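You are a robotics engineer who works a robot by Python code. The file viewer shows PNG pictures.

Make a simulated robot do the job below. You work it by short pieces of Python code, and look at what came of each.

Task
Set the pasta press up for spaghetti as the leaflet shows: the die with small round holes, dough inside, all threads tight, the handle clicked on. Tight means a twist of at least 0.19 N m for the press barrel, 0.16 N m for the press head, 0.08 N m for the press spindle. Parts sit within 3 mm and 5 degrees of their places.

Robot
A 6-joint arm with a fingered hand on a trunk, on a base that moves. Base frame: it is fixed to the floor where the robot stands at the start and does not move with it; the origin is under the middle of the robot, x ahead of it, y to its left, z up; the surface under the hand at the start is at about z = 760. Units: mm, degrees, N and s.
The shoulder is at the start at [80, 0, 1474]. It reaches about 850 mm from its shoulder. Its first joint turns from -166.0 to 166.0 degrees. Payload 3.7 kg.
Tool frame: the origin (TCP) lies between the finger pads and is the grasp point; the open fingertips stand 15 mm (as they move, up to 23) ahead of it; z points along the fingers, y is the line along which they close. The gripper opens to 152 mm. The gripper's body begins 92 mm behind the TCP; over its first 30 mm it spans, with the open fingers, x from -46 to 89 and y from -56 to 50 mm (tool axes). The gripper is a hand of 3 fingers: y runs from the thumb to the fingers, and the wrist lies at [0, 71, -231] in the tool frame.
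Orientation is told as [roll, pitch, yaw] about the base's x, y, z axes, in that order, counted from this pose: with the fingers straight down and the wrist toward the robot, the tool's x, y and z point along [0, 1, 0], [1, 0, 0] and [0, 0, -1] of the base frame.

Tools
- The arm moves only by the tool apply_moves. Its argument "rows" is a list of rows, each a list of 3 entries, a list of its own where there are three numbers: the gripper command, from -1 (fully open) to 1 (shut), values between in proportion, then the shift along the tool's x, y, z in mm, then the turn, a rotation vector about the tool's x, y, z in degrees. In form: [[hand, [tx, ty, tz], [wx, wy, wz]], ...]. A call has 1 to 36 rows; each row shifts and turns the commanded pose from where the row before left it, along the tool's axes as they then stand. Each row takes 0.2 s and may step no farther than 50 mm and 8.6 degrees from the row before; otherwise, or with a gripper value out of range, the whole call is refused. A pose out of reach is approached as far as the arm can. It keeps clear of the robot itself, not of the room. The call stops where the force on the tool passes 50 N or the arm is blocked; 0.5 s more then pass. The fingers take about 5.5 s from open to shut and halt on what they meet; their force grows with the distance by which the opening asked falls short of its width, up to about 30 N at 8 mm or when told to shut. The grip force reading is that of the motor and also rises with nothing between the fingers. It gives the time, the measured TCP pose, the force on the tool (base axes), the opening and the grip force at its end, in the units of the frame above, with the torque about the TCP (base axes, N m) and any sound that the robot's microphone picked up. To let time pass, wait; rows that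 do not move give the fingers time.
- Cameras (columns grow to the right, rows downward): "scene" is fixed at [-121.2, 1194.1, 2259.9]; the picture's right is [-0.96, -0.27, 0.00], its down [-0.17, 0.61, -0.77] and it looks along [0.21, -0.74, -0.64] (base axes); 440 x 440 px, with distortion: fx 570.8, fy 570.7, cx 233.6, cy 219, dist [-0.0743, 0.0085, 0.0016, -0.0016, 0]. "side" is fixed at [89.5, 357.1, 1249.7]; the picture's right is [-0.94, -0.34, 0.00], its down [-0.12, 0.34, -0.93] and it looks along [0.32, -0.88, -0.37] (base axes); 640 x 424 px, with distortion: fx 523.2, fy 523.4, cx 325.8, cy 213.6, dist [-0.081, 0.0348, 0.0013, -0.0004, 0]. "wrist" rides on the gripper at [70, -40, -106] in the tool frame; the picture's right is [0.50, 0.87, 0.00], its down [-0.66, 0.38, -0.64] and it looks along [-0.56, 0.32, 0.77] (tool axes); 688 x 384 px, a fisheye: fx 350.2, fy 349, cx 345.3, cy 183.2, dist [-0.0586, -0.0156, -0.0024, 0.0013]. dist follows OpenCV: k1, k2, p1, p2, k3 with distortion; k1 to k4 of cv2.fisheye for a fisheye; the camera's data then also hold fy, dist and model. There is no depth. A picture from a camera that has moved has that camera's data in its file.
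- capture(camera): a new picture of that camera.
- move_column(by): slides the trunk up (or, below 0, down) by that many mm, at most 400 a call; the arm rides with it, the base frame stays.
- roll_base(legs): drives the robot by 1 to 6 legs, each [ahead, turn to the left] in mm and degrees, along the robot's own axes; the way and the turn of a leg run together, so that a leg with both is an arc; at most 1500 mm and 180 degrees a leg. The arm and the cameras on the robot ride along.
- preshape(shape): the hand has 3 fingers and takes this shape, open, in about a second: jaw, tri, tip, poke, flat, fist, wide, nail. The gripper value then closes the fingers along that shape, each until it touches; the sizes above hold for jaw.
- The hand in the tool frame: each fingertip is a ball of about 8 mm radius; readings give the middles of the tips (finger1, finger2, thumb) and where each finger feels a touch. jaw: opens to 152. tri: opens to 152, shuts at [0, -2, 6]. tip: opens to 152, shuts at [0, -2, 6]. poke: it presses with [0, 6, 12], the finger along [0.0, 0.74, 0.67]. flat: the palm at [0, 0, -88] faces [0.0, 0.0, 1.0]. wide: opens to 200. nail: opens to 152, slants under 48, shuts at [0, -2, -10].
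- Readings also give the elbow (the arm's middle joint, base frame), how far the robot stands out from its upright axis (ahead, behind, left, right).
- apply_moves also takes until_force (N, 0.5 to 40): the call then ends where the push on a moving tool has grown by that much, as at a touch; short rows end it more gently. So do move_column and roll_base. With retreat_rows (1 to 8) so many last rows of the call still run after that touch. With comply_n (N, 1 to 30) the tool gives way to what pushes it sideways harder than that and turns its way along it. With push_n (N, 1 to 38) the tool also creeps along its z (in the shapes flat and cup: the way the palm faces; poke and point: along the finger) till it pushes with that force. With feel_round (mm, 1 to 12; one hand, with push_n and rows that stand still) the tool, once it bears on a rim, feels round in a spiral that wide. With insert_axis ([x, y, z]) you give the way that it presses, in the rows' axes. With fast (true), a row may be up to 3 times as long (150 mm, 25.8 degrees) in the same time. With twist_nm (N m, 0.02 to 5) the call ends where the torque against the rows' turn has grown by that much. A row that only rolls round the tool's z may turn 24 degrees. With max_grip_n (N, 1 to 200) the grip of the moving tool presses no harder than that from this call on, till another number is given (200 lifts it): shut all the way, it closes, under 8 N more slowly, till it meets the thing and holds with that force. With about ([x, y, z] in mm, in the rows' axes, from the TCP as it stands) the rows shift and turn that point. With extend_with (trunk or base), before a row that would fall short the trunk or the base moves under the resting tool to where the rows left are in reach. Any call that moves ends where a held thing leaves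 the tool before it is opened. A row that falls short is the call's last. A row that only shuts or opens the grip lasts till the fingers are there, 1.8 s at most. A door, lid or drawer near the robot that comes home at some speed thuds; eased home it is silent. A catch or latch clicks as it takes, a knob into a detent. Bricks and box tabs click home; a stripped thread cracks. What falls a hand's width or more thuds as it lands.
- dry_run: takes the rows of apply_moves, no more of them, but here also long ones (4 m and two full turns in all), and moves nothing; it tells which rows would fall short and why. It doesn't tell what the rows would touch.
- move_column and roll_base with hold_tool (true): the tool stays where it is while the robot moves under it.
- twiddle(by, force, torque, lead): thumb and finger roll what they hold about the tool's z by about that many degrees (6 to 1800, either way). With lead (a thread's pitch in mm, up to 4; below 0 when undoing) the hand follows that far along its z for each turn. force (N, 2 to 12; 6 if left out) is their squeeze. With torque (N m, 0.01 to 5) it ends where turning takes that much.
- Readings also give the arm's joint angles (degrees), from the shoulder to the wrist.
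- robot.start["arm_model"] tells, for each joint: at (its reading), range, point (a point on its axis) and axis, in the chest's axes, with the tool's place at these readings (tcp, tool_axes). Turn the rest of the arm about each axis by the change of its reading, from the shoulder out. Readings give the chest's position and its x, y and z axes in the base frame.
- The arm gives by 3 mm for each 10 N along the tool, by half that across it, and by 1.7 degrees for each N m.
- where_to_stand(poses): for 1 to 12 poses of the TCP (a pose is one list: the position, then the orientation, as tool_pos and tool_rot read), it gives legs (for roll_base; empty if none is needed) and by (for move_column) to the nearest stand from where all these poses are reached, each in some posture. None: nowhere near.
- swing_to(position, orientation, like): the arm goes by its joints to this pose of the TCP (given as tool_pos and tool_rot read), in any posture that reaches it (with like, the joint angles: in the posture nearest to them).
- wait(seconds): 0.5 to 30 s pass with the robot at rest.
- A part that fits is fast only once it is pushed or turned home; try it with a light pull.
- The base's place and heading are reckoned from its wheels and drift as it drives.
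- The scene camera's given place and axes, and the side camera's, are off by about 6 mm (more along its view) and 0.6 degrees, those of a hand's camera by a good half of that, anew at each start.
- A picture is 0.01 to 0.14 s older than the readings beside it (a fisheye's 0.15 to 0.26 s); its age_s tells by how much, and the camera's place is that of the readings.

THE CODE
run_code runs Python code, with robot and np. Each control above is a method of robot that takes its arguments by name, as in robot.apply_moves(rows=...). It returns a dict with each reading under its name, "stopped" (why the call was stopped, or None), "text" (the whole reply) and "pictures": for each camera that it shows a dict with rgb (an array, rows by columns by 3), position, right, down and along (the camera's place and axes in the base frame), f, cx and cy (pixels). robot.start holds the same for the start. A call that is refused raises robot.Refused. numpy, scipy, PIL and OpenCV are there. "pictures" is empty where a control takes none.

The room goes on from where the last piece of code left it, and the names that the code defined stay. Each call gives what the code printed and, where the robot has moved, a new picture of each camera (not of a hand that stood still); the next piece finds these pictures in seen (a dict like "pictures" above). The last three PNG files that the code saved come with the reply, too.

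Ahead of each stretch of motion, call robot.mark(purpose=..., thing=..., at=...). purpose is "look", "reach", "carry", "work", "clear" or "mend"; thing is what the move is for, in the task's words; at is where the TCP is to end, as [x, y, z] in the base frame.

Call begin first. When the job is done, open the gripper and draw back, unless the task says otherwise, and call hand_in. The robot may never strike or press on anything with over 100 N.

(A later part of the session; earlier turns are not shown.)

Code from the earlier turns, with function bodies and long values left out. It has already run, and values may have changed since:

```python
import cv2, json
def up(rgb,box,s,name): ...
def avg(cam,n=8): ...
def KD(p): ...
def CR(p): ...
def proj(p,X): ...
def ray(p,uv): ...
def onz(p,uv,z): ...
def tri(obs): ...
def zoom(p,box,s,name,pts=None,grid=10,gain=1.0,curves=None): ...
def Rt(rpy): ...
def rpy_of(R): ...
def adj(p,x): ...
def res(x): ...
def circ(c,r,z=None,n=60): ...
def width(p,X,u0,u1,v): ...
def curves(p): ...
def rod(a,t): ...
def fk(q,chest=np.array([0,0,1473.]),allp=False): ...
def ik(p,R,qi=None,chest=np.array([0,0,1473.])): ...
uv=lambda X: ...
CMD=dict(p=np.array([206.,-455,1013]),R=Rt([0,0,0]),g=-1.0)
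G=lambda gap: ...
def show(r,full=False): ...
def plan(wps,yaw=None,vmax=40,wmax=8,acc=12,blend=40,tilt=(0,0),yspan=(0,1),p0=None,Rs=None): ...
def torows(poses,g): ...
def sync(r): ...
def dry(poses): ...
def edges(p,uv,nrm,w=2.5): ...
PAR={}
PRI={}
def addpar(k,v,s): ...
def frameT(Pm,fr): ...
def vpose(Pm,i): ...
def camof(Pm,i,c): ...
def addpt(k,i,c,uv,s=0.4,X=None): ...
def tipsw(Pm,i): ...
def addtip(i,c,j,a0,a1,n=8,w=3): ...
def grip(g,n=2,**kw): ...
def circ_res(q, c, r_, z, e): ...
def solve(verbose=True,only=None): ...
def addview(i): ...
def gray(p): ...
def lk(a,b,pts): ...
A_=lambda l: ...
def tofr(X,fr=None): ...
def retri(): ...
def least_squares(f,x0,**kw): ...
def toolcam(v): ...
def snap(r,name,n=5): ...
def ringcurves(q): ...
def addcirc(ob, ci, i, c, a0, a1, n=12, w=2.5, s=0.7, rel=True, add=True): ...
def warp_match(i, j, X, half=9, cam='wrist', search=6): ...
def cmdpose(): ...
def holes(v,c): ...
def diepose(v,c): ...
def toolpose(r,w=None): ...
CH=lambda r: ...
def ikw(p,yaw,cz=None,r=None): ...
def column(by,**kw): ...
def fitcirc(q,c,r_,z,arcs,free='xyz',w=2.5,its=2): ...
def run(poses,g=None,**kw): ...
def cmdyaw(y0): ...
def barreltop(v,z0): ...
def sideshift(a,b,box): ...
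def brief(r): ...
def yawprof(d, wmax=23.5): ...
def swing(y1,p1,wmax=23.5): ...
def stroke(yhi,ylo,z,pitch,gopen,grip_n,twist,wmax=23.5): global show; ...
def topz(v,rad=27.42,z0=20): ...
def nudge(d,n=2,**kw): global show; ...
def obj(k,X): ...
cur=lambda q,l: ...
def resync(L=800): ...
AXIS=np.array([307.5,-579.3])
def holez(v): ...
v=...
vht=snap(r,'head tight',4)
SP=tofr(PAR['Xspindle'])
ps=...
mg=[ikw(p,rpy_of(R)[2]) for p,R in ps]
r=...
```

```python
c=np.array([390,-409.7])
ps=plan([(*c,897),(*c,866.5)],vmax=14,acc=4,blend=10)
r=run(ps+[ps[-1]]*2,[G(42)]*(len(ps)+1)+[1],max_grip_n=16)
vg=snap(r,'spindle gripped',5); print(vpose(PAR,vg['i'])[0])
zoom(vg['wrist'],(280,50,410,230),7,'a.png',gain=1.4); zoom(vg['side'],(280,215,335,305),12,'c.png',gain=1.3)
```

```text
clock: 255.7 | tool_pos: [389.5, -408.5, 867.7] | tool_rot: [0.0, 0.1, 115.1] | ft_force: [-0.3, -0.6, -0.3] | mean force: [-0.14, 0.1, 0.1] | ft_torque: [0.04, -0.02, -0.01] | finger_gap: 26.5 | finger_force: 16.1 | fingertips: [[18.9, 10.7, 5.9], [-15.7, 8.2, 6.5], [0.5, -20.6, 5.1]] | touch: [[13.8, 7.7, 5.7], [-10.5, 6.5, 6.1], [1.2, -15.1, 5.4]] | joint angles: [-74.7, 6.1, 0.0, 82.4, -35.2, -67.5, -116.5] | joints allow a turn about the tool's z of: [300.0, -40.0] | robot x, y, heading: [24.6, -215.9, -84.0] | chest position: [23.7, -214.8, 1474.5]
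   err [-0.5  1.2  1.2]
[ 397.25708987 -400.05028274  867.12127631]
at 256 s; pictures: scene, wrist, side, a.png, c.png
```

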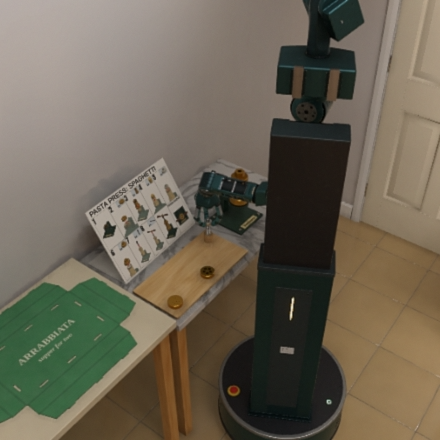

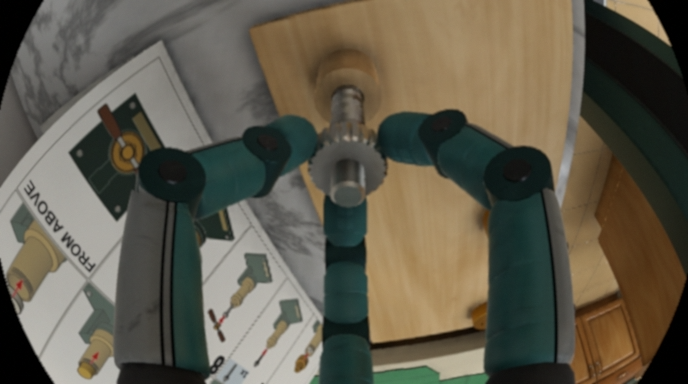

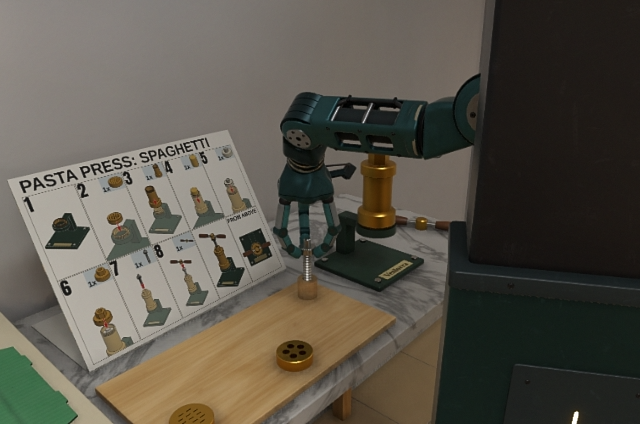

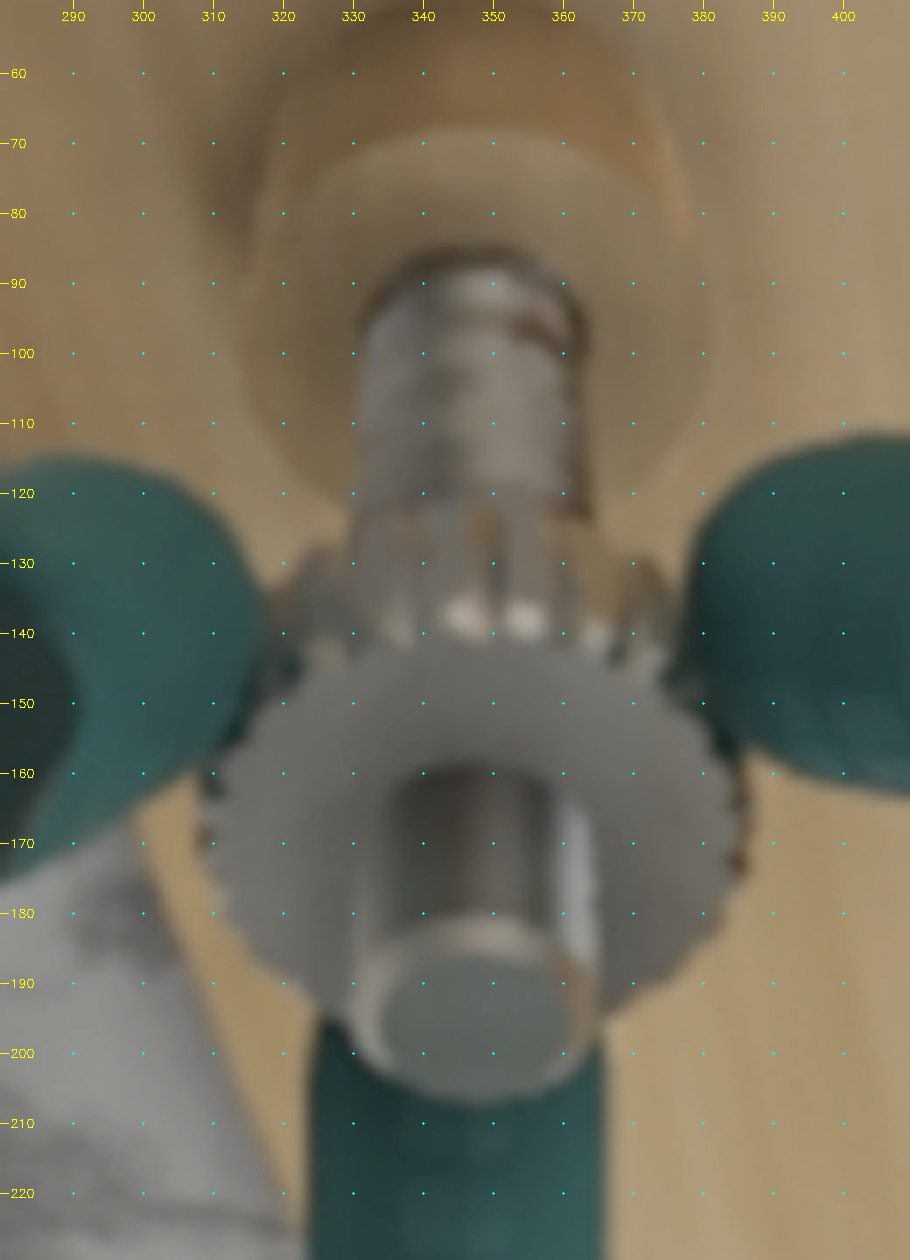

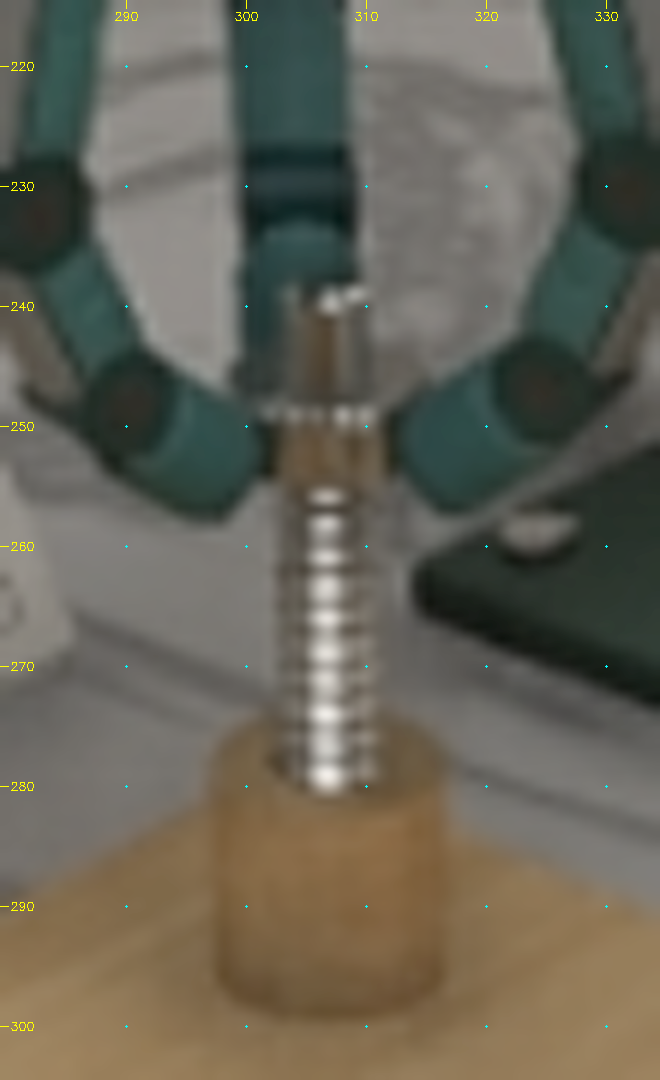

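```python
robot.mark(purpose='carry',thing='press spindle',at=[308,-579,1090])
r=run(plan([(*c,915)],vmax=8,acc=2.5))
vl=snap(r,'spindle lifted',6); print(vpose(PAR,vl['i'])[0])
zoom(vl['wrist'],(280,20,410,230),6,'a.png',gain=1.4); zoom(vl['side'],(280,195,335,305),11,'c.png',gain=1.3)
A,cch=CH(r)
for back in(0,100,140,160,180,200,220):
    s=''
    for z in(1110,1088,1065):
        P_=np.array([*AXIS,z])+A[:,0]*back; o_=[(y,ikw(P_,y,1478)) for y in range(-20,126,3)]
        ok=[y for y,m in o_ if m[2]>=3 and m[1]<.3 and m[0][3]>=20]; s+=' z%d %d..%d'%(z,min(ok),max(ok))
    print(back,s)
```

```text
clock: 257.7 | tool_pos: [389.1, -410.8, 915.7] | tool_rot: [0.0, 0.1, 115.2] | ft_force: [0.0, 0.4, -1.2] | ft_torque: [-0.01, 0.01, 0.05] | finger_gap: 26.6 | finger_force: 16.4 | fingertips: [[18.9, 10.7, 5.9], [-15.7, 8.2, 6.5], [0.5, -20.6, 5.1]] | touch: [[14.4, 8.1, 6.3], [-10.0, 5.7, 6.5], [1.6, -15.1, 5.0]] | joint angles: [-74.7, 5.6, 0.0, 93.4, -33.3, -76.2, -122.8] | joints allow a turn about the tool's z of: [70.0, -40.0] | robot x, y, heading: [24.6, -215.9, -84.0] | chest position: [23.6, -214.7, 1474.6]
   err [-0.9 -1.1  0.7]
[ 397.08810602 -400.88771064  915.09279823]
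0  z1110 79..118 z1088 73..121 z1065 64..121
100  z1110 52..112 z1088 46..112 z1065 40..115
140  z1110 40..112 z1088 34..112 z1065 25..112
160  z1110 31..109 z1088 25..112 z1065 13..112
180  z1110 19..109 z1088 7..109 z1065 13..112
200  z1110 16..109 z1088 22..109 z1065 28..109
220  z1110 31..109 z1088 37..109 z1065 43..109
at 258 s; pictures: scene, wrist, side, a.png, c.png
```

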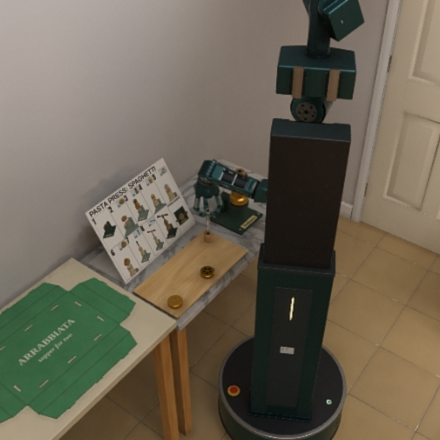

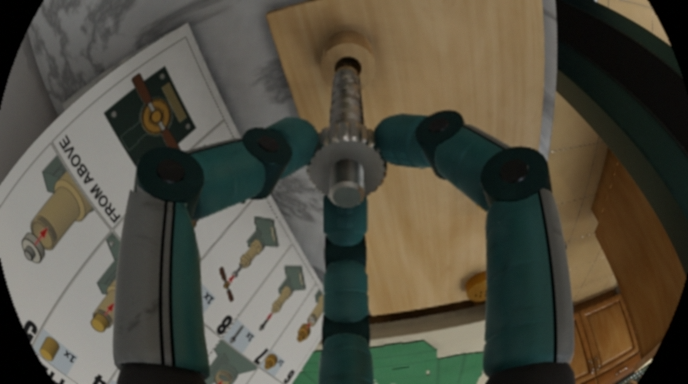

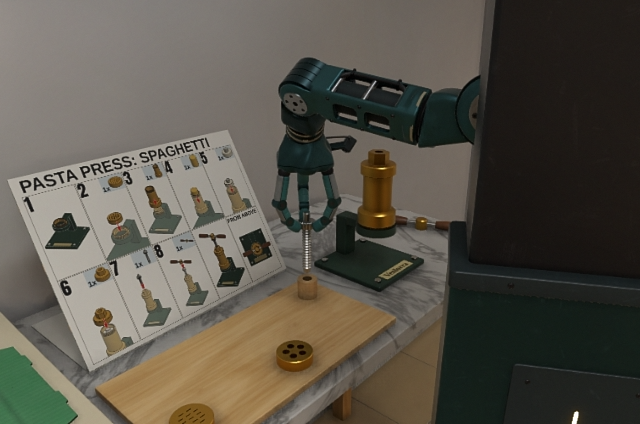

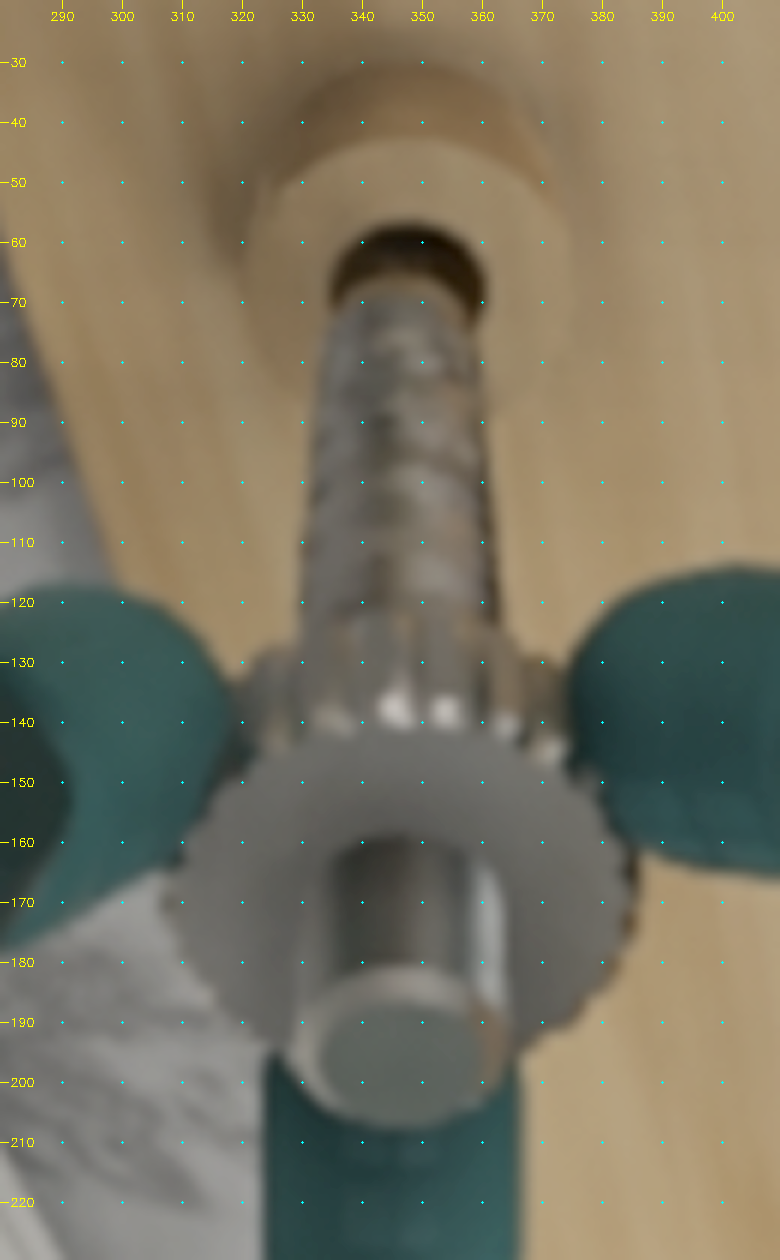

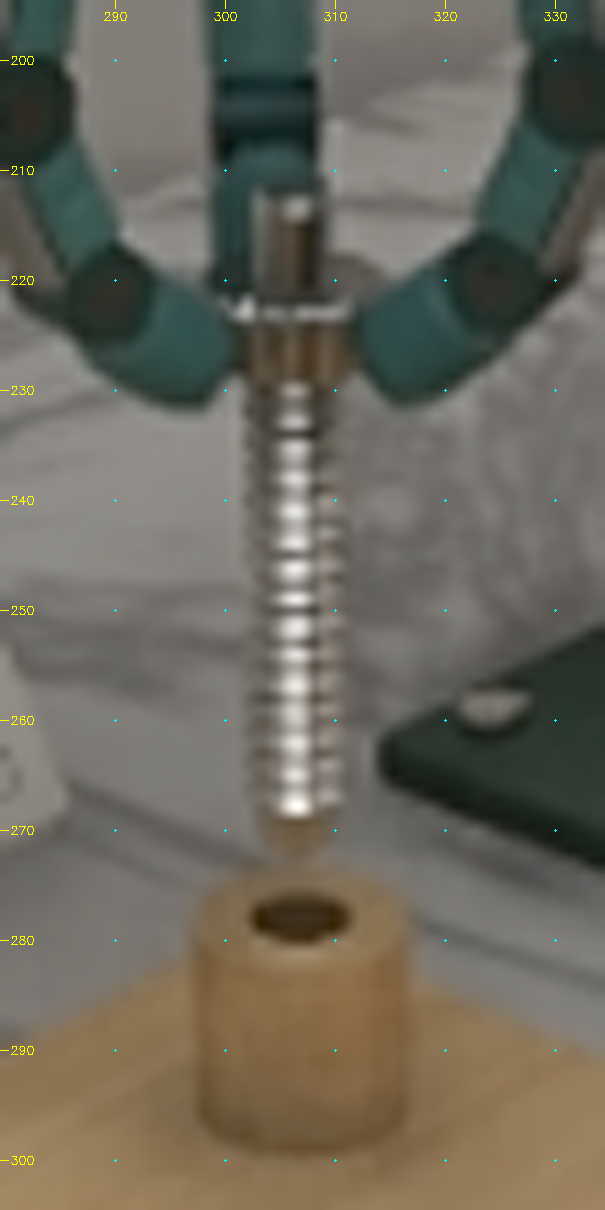

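```python
r=show(robot.roll_base(legs=[[-168,0]],hold_tool=True),True); print(r['stopped'])
FR=2; addpar('fr2',PAR['fr1'].copy(),[30,30,3]); sync(r); resync()
vn=snap(r,'after backing',6)
def register(va,vb,fr,keys):
    ia,ib=va['i'],vb['i']; addview(ia); addview(ib)
    pa,pb=vpose(PAR,ia)[0],vpose(PAR,ib)[0]; print('apparent move',(pb-pa).round(1))
    qa=camof(PAR,ia,'wrist')
    for n,(u_,z) in enumerate(keys):
        u2,st,er=cv2.calcOpticalFlowPyrLK(gray(va['wrist']),gray(vb['wrist']),np.float32([[u_]]),None,winSize=(19,19),maxLevel=1); u2=u2.ravel(); print(u_,(u2-u_).round(2),er.ravel())
        k='_r%d_%d'%(ia,n); X=onz(qa,u_,z)[0]; addpt(k,ia,'wrist',u_,.25,X=X); addpt(k,ib,'wrist',u2,.25); PRI['X'+k][1][2]=5
    solve(only=['fr%d'%fr,'v%d'%ia,'v%d'%ib]+['X_r%d_%d'%(ia,n) for n in range(len(keys))])
register(vl,vn,2,[((190,25),762),((163,68),790),((104,114),850),((268,14),772),((549,300),772),((476,277),780),((232,283),840),((297,268),790)])
print('axis in readings',tofr(PAR['Oring']),'was',tofr(PAR['Oring'],1))
```

```text
clock: 262.3 | tool_pos: [391.3, -411.3, 915.2] | tool_rot: [0.0, 0.1, 115.2] | ft_force: [0.0, 0.4, -2.9] | ft_torque: [-0.02, 0.02, 0.02] | finger_gap: 26.5 | finger_force: 15.6 | shape: tip | fingertips: [[18.9, 10.7, 5.9], [-15.7, 8.2, 6.5], [0.5, -20.6, 5.1]] | touch: [[13.9, 8.0, 6.1], [-11.3, 6.6, 6.3], [0.9, -15.6, 5.1]] | joint angles: [-51.4, 19.5, 0.0, 73.9, -23.5, -60.2, -141.8] | elbow: [137.4, -205.0, 1163.5] | trunk travel left (down, up): [-836.0, 4.0] | robot x, y, heading: [2.7, -43.7, -83.6] | stands out: [489.0, 268.0, 397.0, 304.0] | chest position: [5.0, -48.6, 1476.0] | chest axes: [[0.1097, -0.994, -0.0002], [0.994, 0.1097, -0.0003], [0.0003, -0.0002, 1.0]]
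None
   commanded [ 390.65 -410.28  916.17] [ -0.     0.14 115.2 ]
apparent move [ 1.2 -0.5  0.6]
(190, 25) [ 4.21 -1.23] [1.224117]
(163, 68) [ 4.12 -1.85] [1.3454813]
(104, 114) [ 4.26 -2.56] [1.3895429]
(268, 14) [ 4.29 -0.65] [2.5031164]
(549, 300) [-0.01 -0.14] [0.69918627]
(476, 277) [ 0.21 -0.91] [3.6235285]
(232, 283) [ 2.28 -2.31] [3.1768525]
(297, 268) [ 1.5  -1.79] [1.8506752]
fr2 [9.29 6.63 1.4 ] +- [0.7 0.7 0.2]
v60 [-0.    0.   -0.7   0.02  0.11 -0.  ] +- [0.4 0.4 0.4 0.1 0.1 0.1]
v61 [ 0.   -0.    0.68 -0.02 -0.1   0.  ] +- [0.4 0.4 0.4 0.1 0.1 0.1]
cost 76.67435701141586 481
axis in readings [ 307.22886491 -577.29671715    0.        ] was [ 308.12522174 -578.953849      0.        ]
at 262 s; pictures: scene, wrist, side
```

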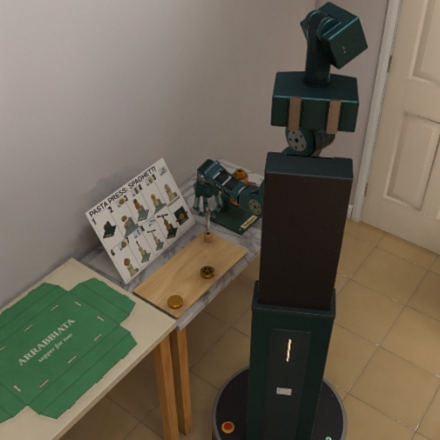

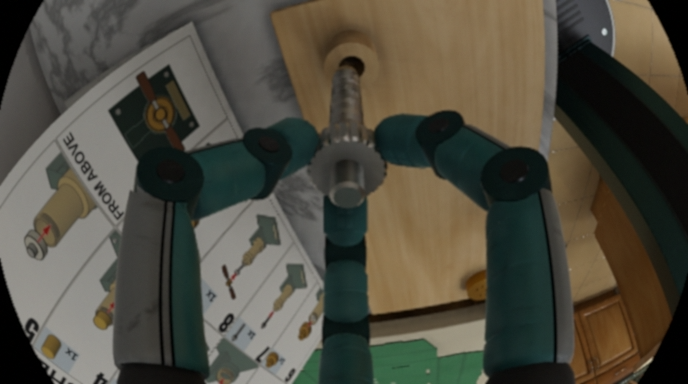

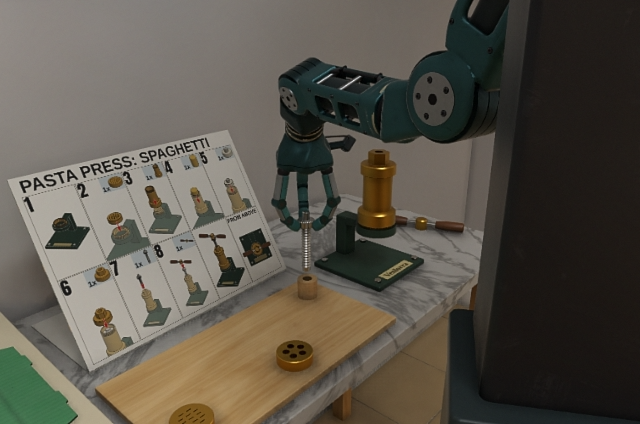

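```python
tc=toolcam(vn); f1=fitcirc(tc,(1,0),15,-1,[(80,130),(230,280)],'xy',3); f2=fitcirc(tc,(1,0),4.6,14.5,[(0,350)],'xyr',3); f3=fitcirc(toolcam(vl),(1,0),7,-87,[(-60,60)],'xy',3); print(f1,f2,f3)
AXIS=tofr(PAR['Oring'])[:2]+[-.5,-.3]; off=(Rt([0,0,108])@[1.3,0,0])[:2]; T_=AXIS-off; print(T_)
c=CMD['p'][:2].copy()
ps=plan([(*c,1040),(T_[0]+35,T_[1]+70,1126),(*T_,1126),(*T_,1107)],yaw=108,vmax=26,acc=4,blend=[70,35,16],yspan=(.2,.85))
mg=[ikw(p,rpy_of(R)[2])[2] for p,R in ps]; print(len(ps),min(mg))
if min(mg)>2:
    r=run(ps)
    vo=snap(r,'spindle over head',8); print(vpose(PAR,vo['i'])[0])
    zoom(vo['wrist'],(280,0,410,220),6,'a.png',gain=1.5); zoom(vo['side'],(350,80,410,165),13,'c.png',gain=1.4); zoom(vo['scene'],(215,120,270,190),14,'b.png',gain=1.4)
```

```text
(array([ 1.15, -0.15]), 15, -1, np.float64(0.46)) (array([ 0.51, -0.42]), np.float64(5.01), 14.5, np.float64(0.81)) (array([2.85, 0.83]), 7, -87, np.float64(0.5))
[ 307.96523838 -577.19499506]
20 6.4
clock: 266.8 | tool_pos: [307.8, -578.1, 1106.3] | tool_rot: [-0.2, 0.1, 107.9] | ft_force: [0.3, -1.1, -1.0] | ft_torque: [0.01, 0.01, 0.0] | finger_gap: 26.5 | finger_force: 15.8 | fingertips: [[18.9, 10.7, 5.9], [-15.7, 8.2, 6.5], [0.5, -20.6, 5.1]] | touch: [[14.0, 8.2, 5.4], [-11.0, 6.5, 6.2], [1.1, -14.3, 4.7]] | joint angles: [-29.1, 36.6, 0.0, 86.7, -11.1, -84.6, -165.2] | joints allow a turn about the tool's z of: [90.0, 0.0] | robot x, y, heading: [2.7, -43.7, -83.6] | chest position: [4.8, -48.7, 1476.0]
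   err [-0.2 -0.9 -0.7]
[ 319.73326055 -571.73981204 1106.42913682]
at 267 s; pictures: scene, wrist, side, a.png, c.png, b.png
```

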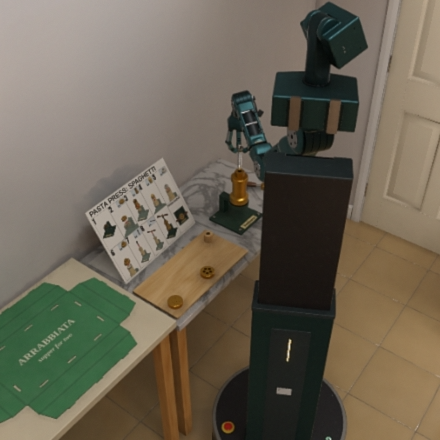

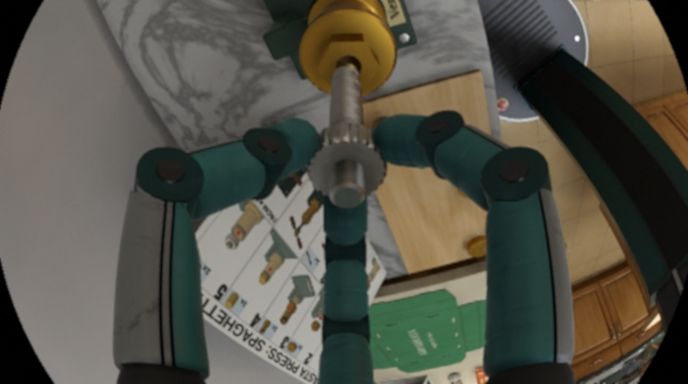

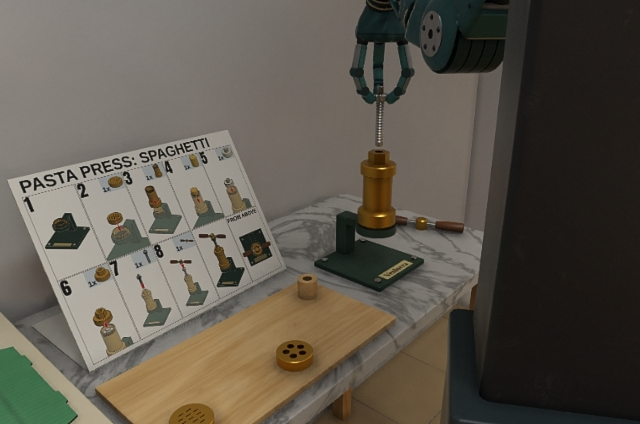

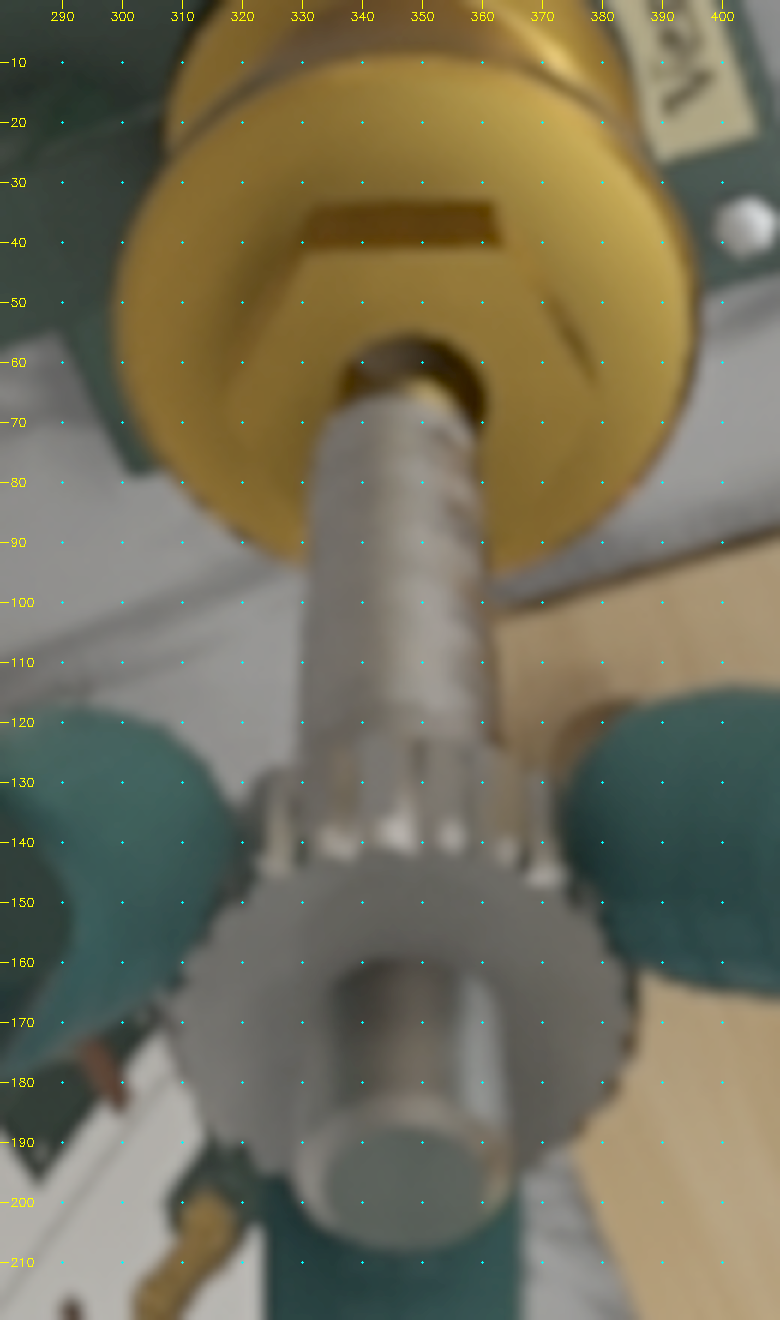

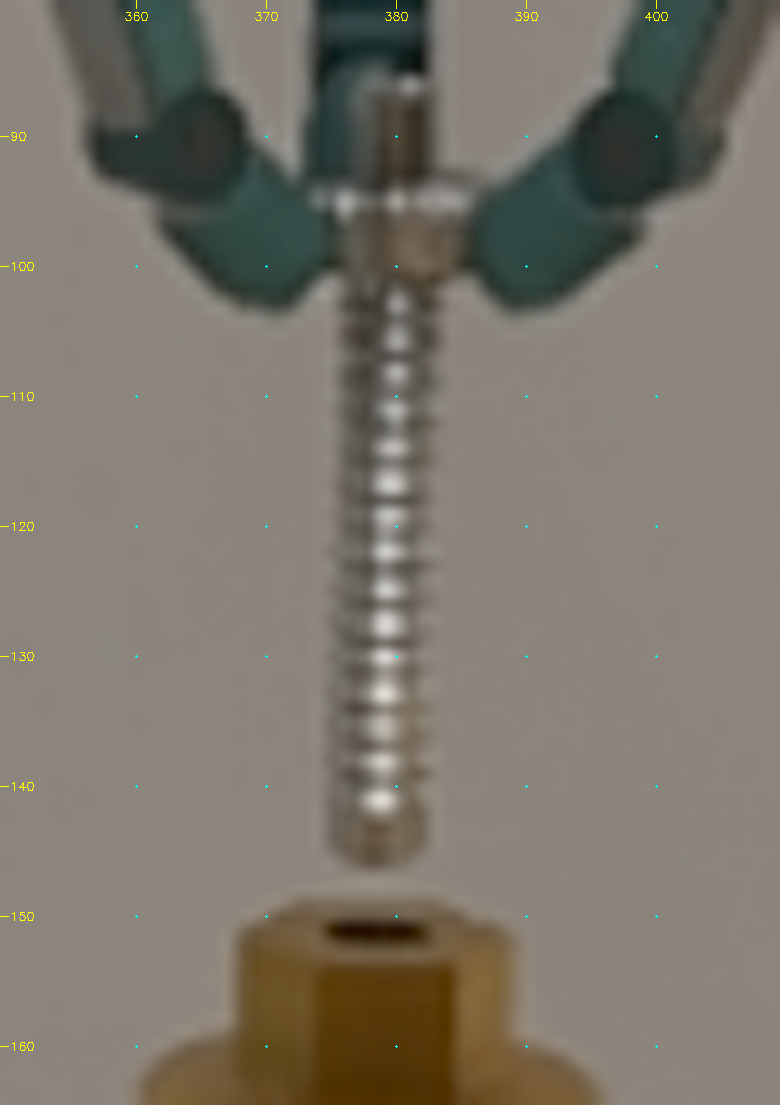

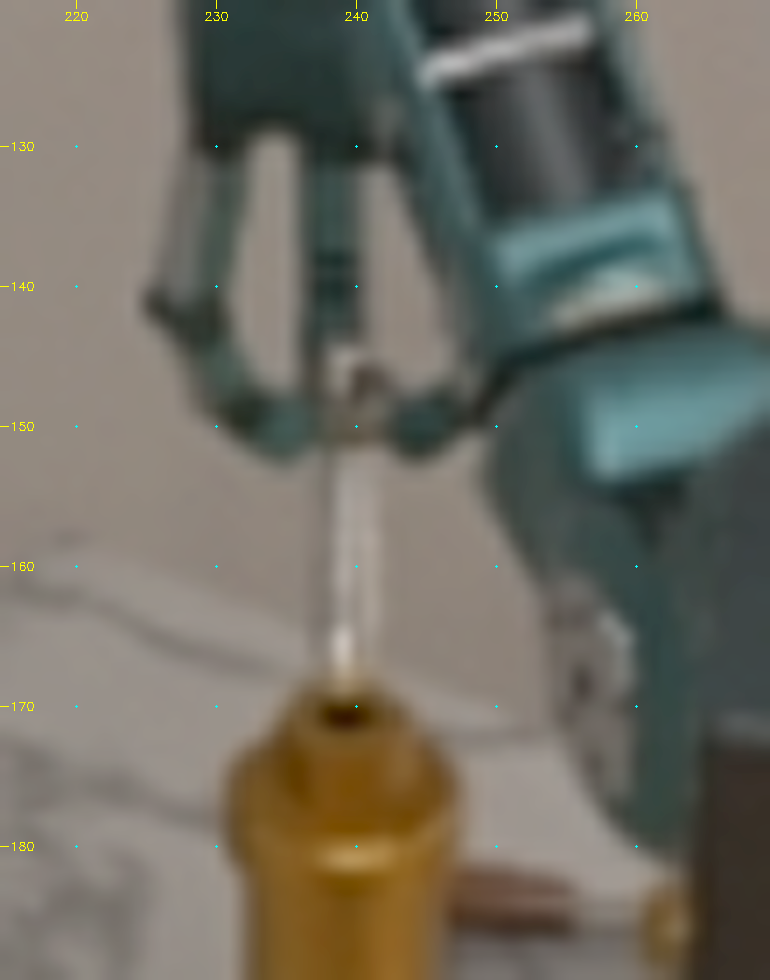

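```python
c=CMD['p'][:2]+[-.7,1.1]
r=run(plan([(*c,1103),(*c,1070)],vmax=2.5,blend=3),until_force=3)
vi=snap(r,'spindle in',6); print(vpose(PAR,vi['i'])[0])
zoom(vi['wrist'],(280,0,410,220),5,'a.png',gain=1.5); zoom(vi['side'],(350,80,410,165),12,'c.png',gain=1.4)
```

```text
clock: 269.3 | tool_pos: [306.8, -577.6, 1086.6] | tool_rot: [-0.2, 0.0, 107.9] | ft_force: [-0.7, 0.4, -2.5] | ft_torque: [0.02, 0.01, 0.01] | finger_gap: 26.4 | finger_force: 15.9 | fingertips: [[18.9, 10.7, 5.9], [-15.7, 8.2, 6.5], [0.5, -20.6, 5.1]] | touch: [[14.0, 7.4, 6.2], [-10.0, 6.1, 5.5], [1.5, -14.7, 4.5]] | joint angles: [-29.0, 35.0, 0.0, 85.2, -11.1, -81.6, -164.7] | joints allow a turn about the tool's z of: [110.0, 0.0] | robot x, y, heading: [2.7, -43.7, -83.6] | chest position: [4.8, -48.7, 1475.9] | stopped in row 10: the force on the tool changed by as much as was asked; the commanded pose now lies on the row's line, as far along as the tool got
   cmd now [ 307.2 -576.1 1087.2]
[ 318.0433613  -570.98980948 1086.99109567]
at 269 s; pictures: scene, wrist, side, a.png, c.png
```

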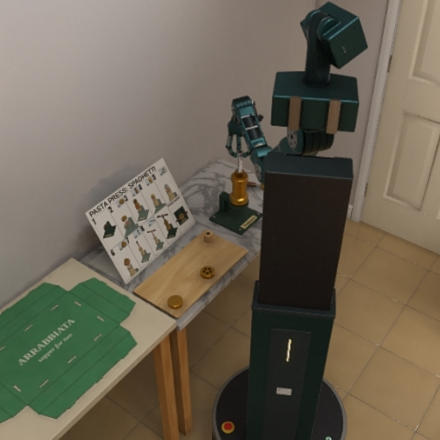

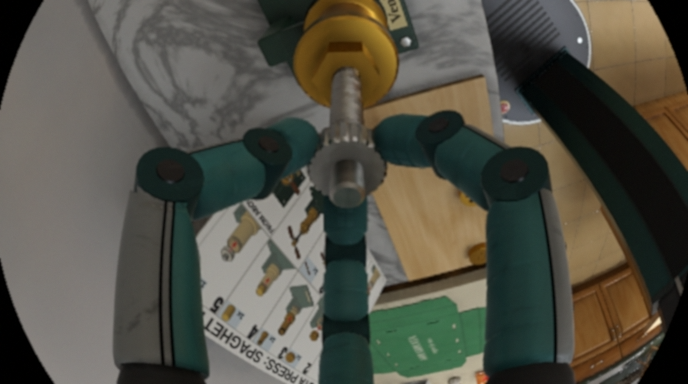

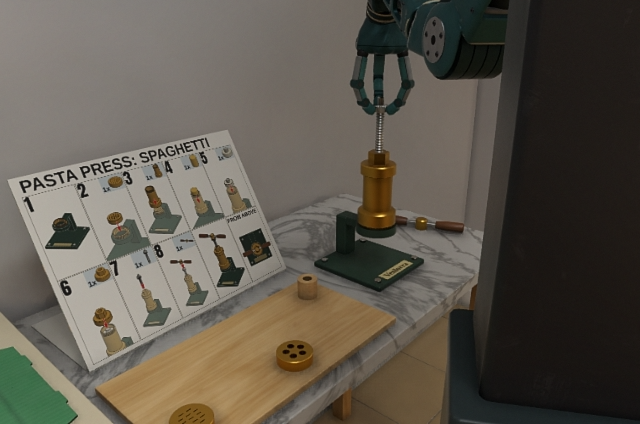

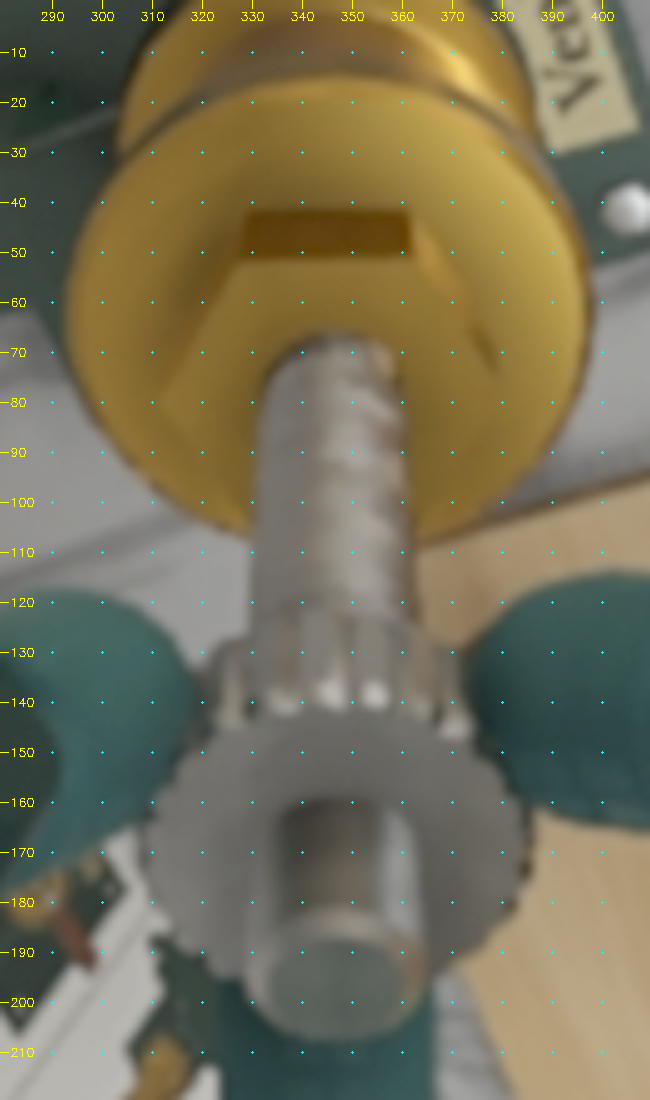

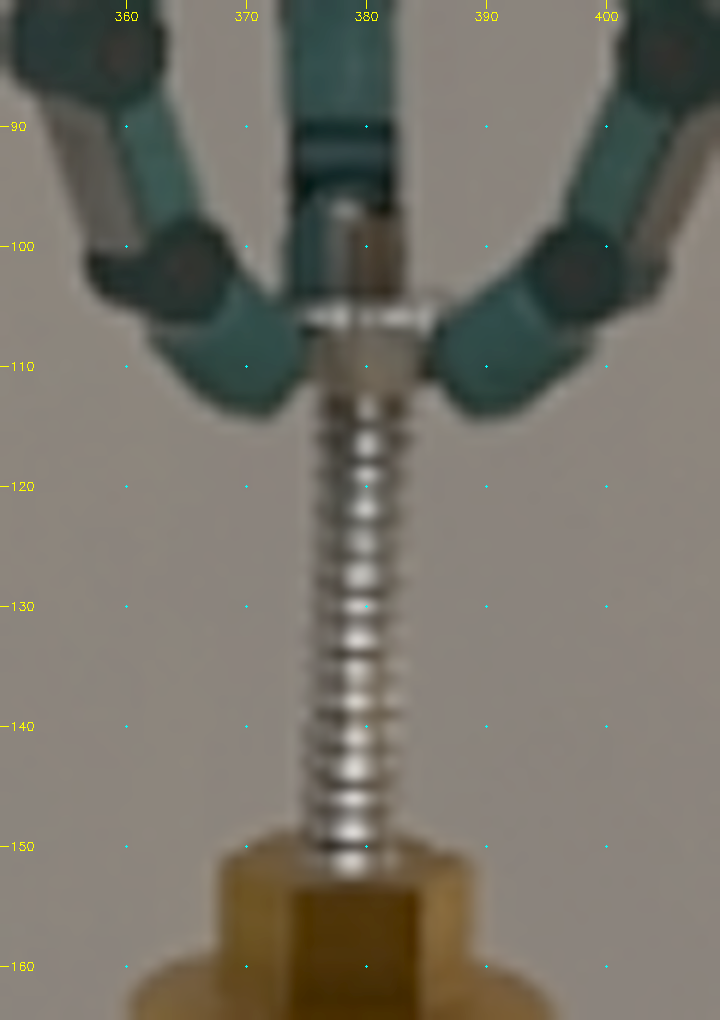

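```python
AXIS=np.array([306.5,-577.2])
for z in(1087,1075,1063):
    o_=[(y,ikw((*AXIS,z),y)) for y in range(0,120,2)]; ok=[y for y,m in o_ if m[2]>=3 and m[1]<.3 and m[0][3]>=22]; print(z,min(ok),max(ok),ikw((*AXIS,z),min(ok))[0])
robot.mark(purpose='work',thing='press spindle',at=[306,-577,1065])
z0=CMD['p'][2]; ps=[(CMD['p']+[0,-.2,-1.0],CMD['R'])]
ys=np.linspace(108,20,12)[1:]
for y in ys: ps.append((np.r_[np.array([306.3,-576.9])-(Rt([0,0,y])@[1.1,0,0])[:2],z0-1.0-5*(108-y)/360],Rt([0,0,y])))
r=run(ps,1,twist_nm=0.08)
v=snap(r,'spindle stroke',5); print(vpose(PAR,v['i'])[0])
zoom(v['wrist'],(280,0,410,220),5,'a.png',gain=1.5); zoom(v['side'],(350,80,410,165),12,'c.png',gain=1.4)
```

```text
1087 22 112 [ -34.   52.    0.   51.  -41. -111.  -84.]
1075 14 112 [ -34.   55.    0.   42.  -39. -112.  -74.]
1063 2 112 [ -33.   61.    0.   25.  -33. -110.  -58.]
clock: 272.2 | tool_pos: [306.9, -579.3, 1085.5] | tool_rot: [-0.1, 0.0, 20.0] | ft_force: [0.3, -0.8, 2.4] | ft_torque: [-0.01, -0.01, -0.02] | finger_gap: 26.5 | finger_force: 16.1 | fingertips: [[17.9, 11.4, 5.6], [-15.7, 8.2, 6.5], [0.5, -20.6, 5.1]] | touch: [[14.4, 7.9, 6.6], [-10.3, 5.6, 5.5], [0.8, -14.6, 5.0]] | joint angles: [-33.8, 53.4, 0.0, 47.6, -40.4, -111.2, -81.6] | joints allow a turn about the tool's z of: [20.0, -90.0] | robot x, y, heading: [2.7, -43.7, -83.6] | chest position: [4.1, -48.1, 1475.2]
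   err [ 0.2 -1.4  0.6]
[ 317.47805648 -572.96515658 1085.69482836]
at 272 s; pictures: scene, wrist, side, a.png, c.png
```

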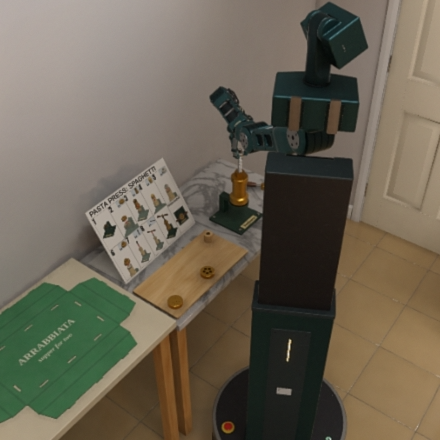

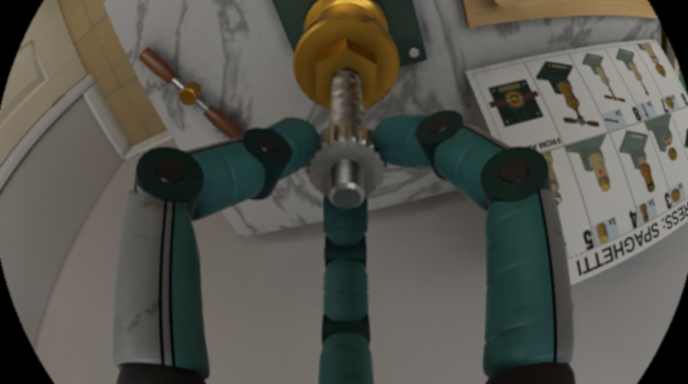

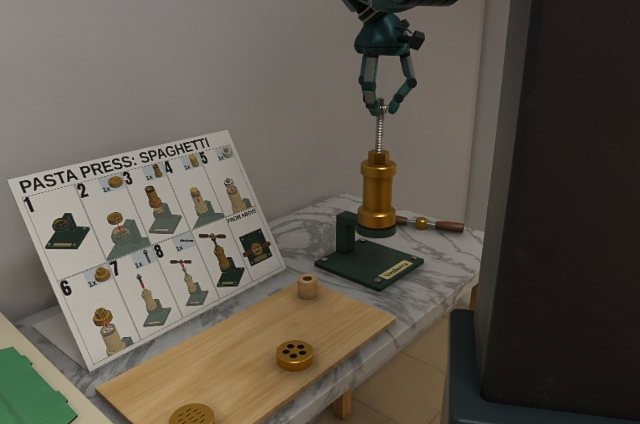

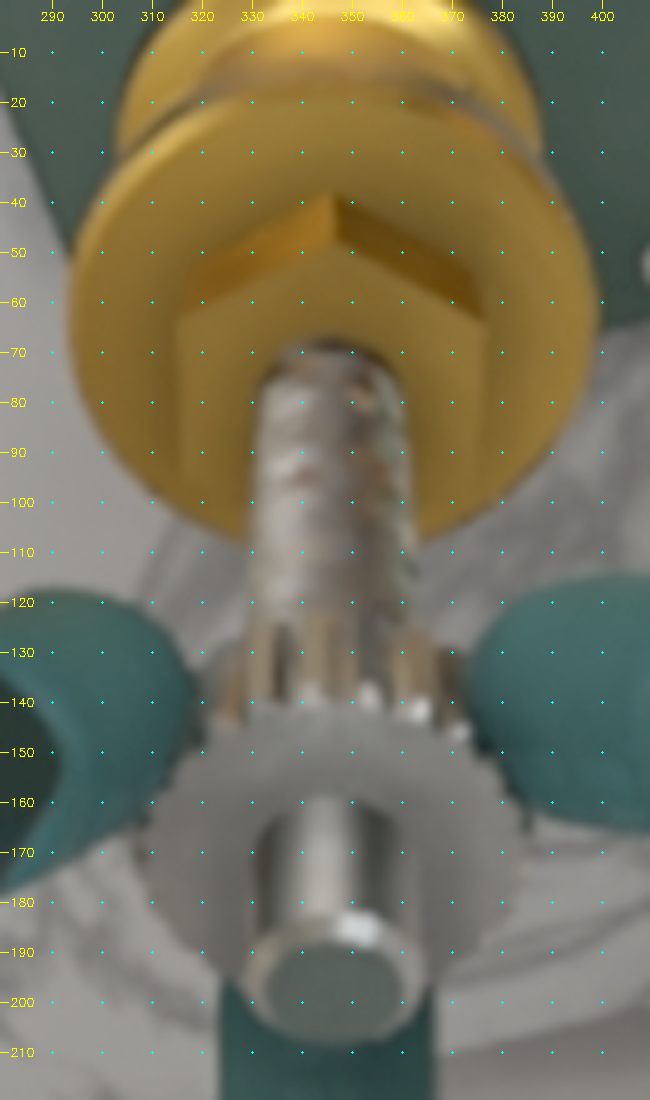

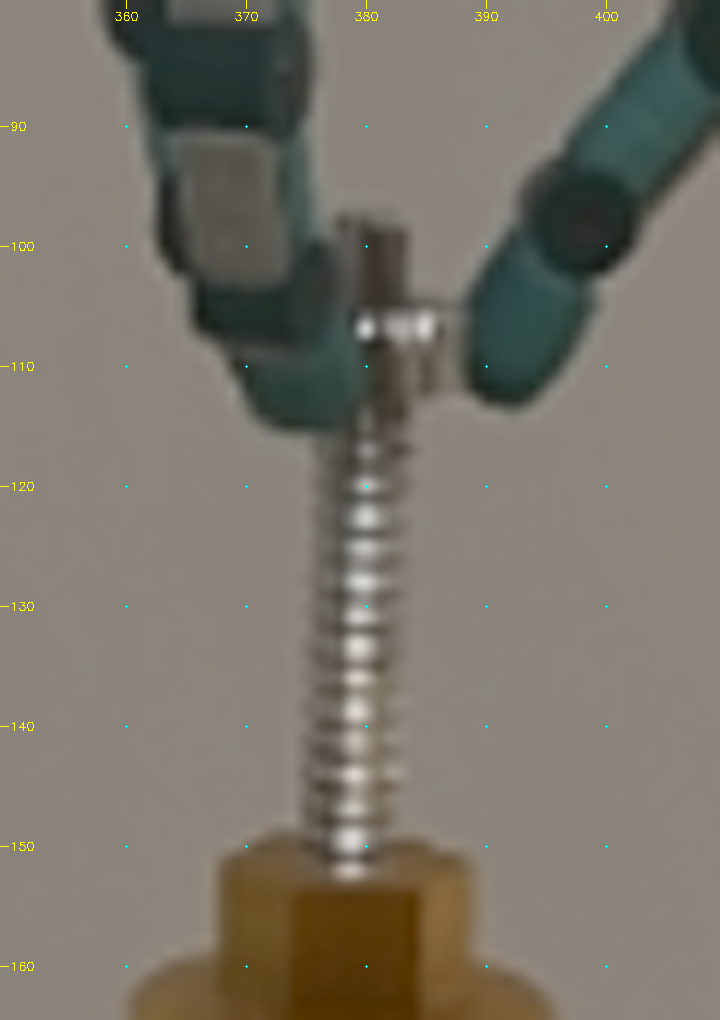

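```python
def pinz(v):
    tc=toolcam(v); f=min([fitcirc(tc,np.array([.866,.5])*a,6.0,13,[(130,230)],'xy',4) for a in(-1,1)],key=lambda f:f[3]); c=f[0]
    return round(13-(c[0]*.866+c[1]*.5)*89/81,2),round(c[0]*.5-c[1]*.866,2),f[3]
print(pinz(vi),pinz(v))
AXIS=np.array([306.4,-576.8]); vs1=v
for k in range(4):
    z=CMD['p'][2]+(.6 if k==0 else 0); ylo=float(np.interp(z,[1063,1075,1087],[12,15,22]))
    r=stroke(110,ylo,z,5,37,8,0.07,wmax=18)
    v=snap(r,'spindle stroke',3); h=pinz(v); zt=vpose(PAR,v['i'])[0][2]; print('   pin',h,'top',round(zt+h[0],1))
    if r['stopped'] or not 9.5<h[0]<17 or not 24<r['finger_gap']<30: break
zoom(v['wrist'],(280,0,410,220),5,'a.png',gain=1.5); zoom(v['side'],(350,80,410,165),12,'c.png',gain=1.4)
```

```text
(np.float64(12.92), np.float64(0.51), np.float64(0.33)) (np.float64(13.32), np.float64(0.42), np.float64(0.43))
t 276.6 [306.6, -578.9, 1085.4] [0.1, 0.0, 110.0] F [-0.2, -0.9, -0.9] T [-0.01, 0.01, 0.04] gap 24.7 5.8 | 
   err [ 0.2 -2.1 -0.1]
t 278.4 [305.5, -578.9, 1084.2] [-0.2, 0.4, 21.1] F [-1.9, -0.3, 0.5] T [0.02, 0.03, 0.05] gap 23.8 8.6 | 
   err [-0.9 -2.1 -0.1]
   pin (np.float64(14.71), np.float64(0.44), np.float64(0.27)) top 1098.8
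at 278 s; pictures: scene, wrist, side, a.png, c.png
```

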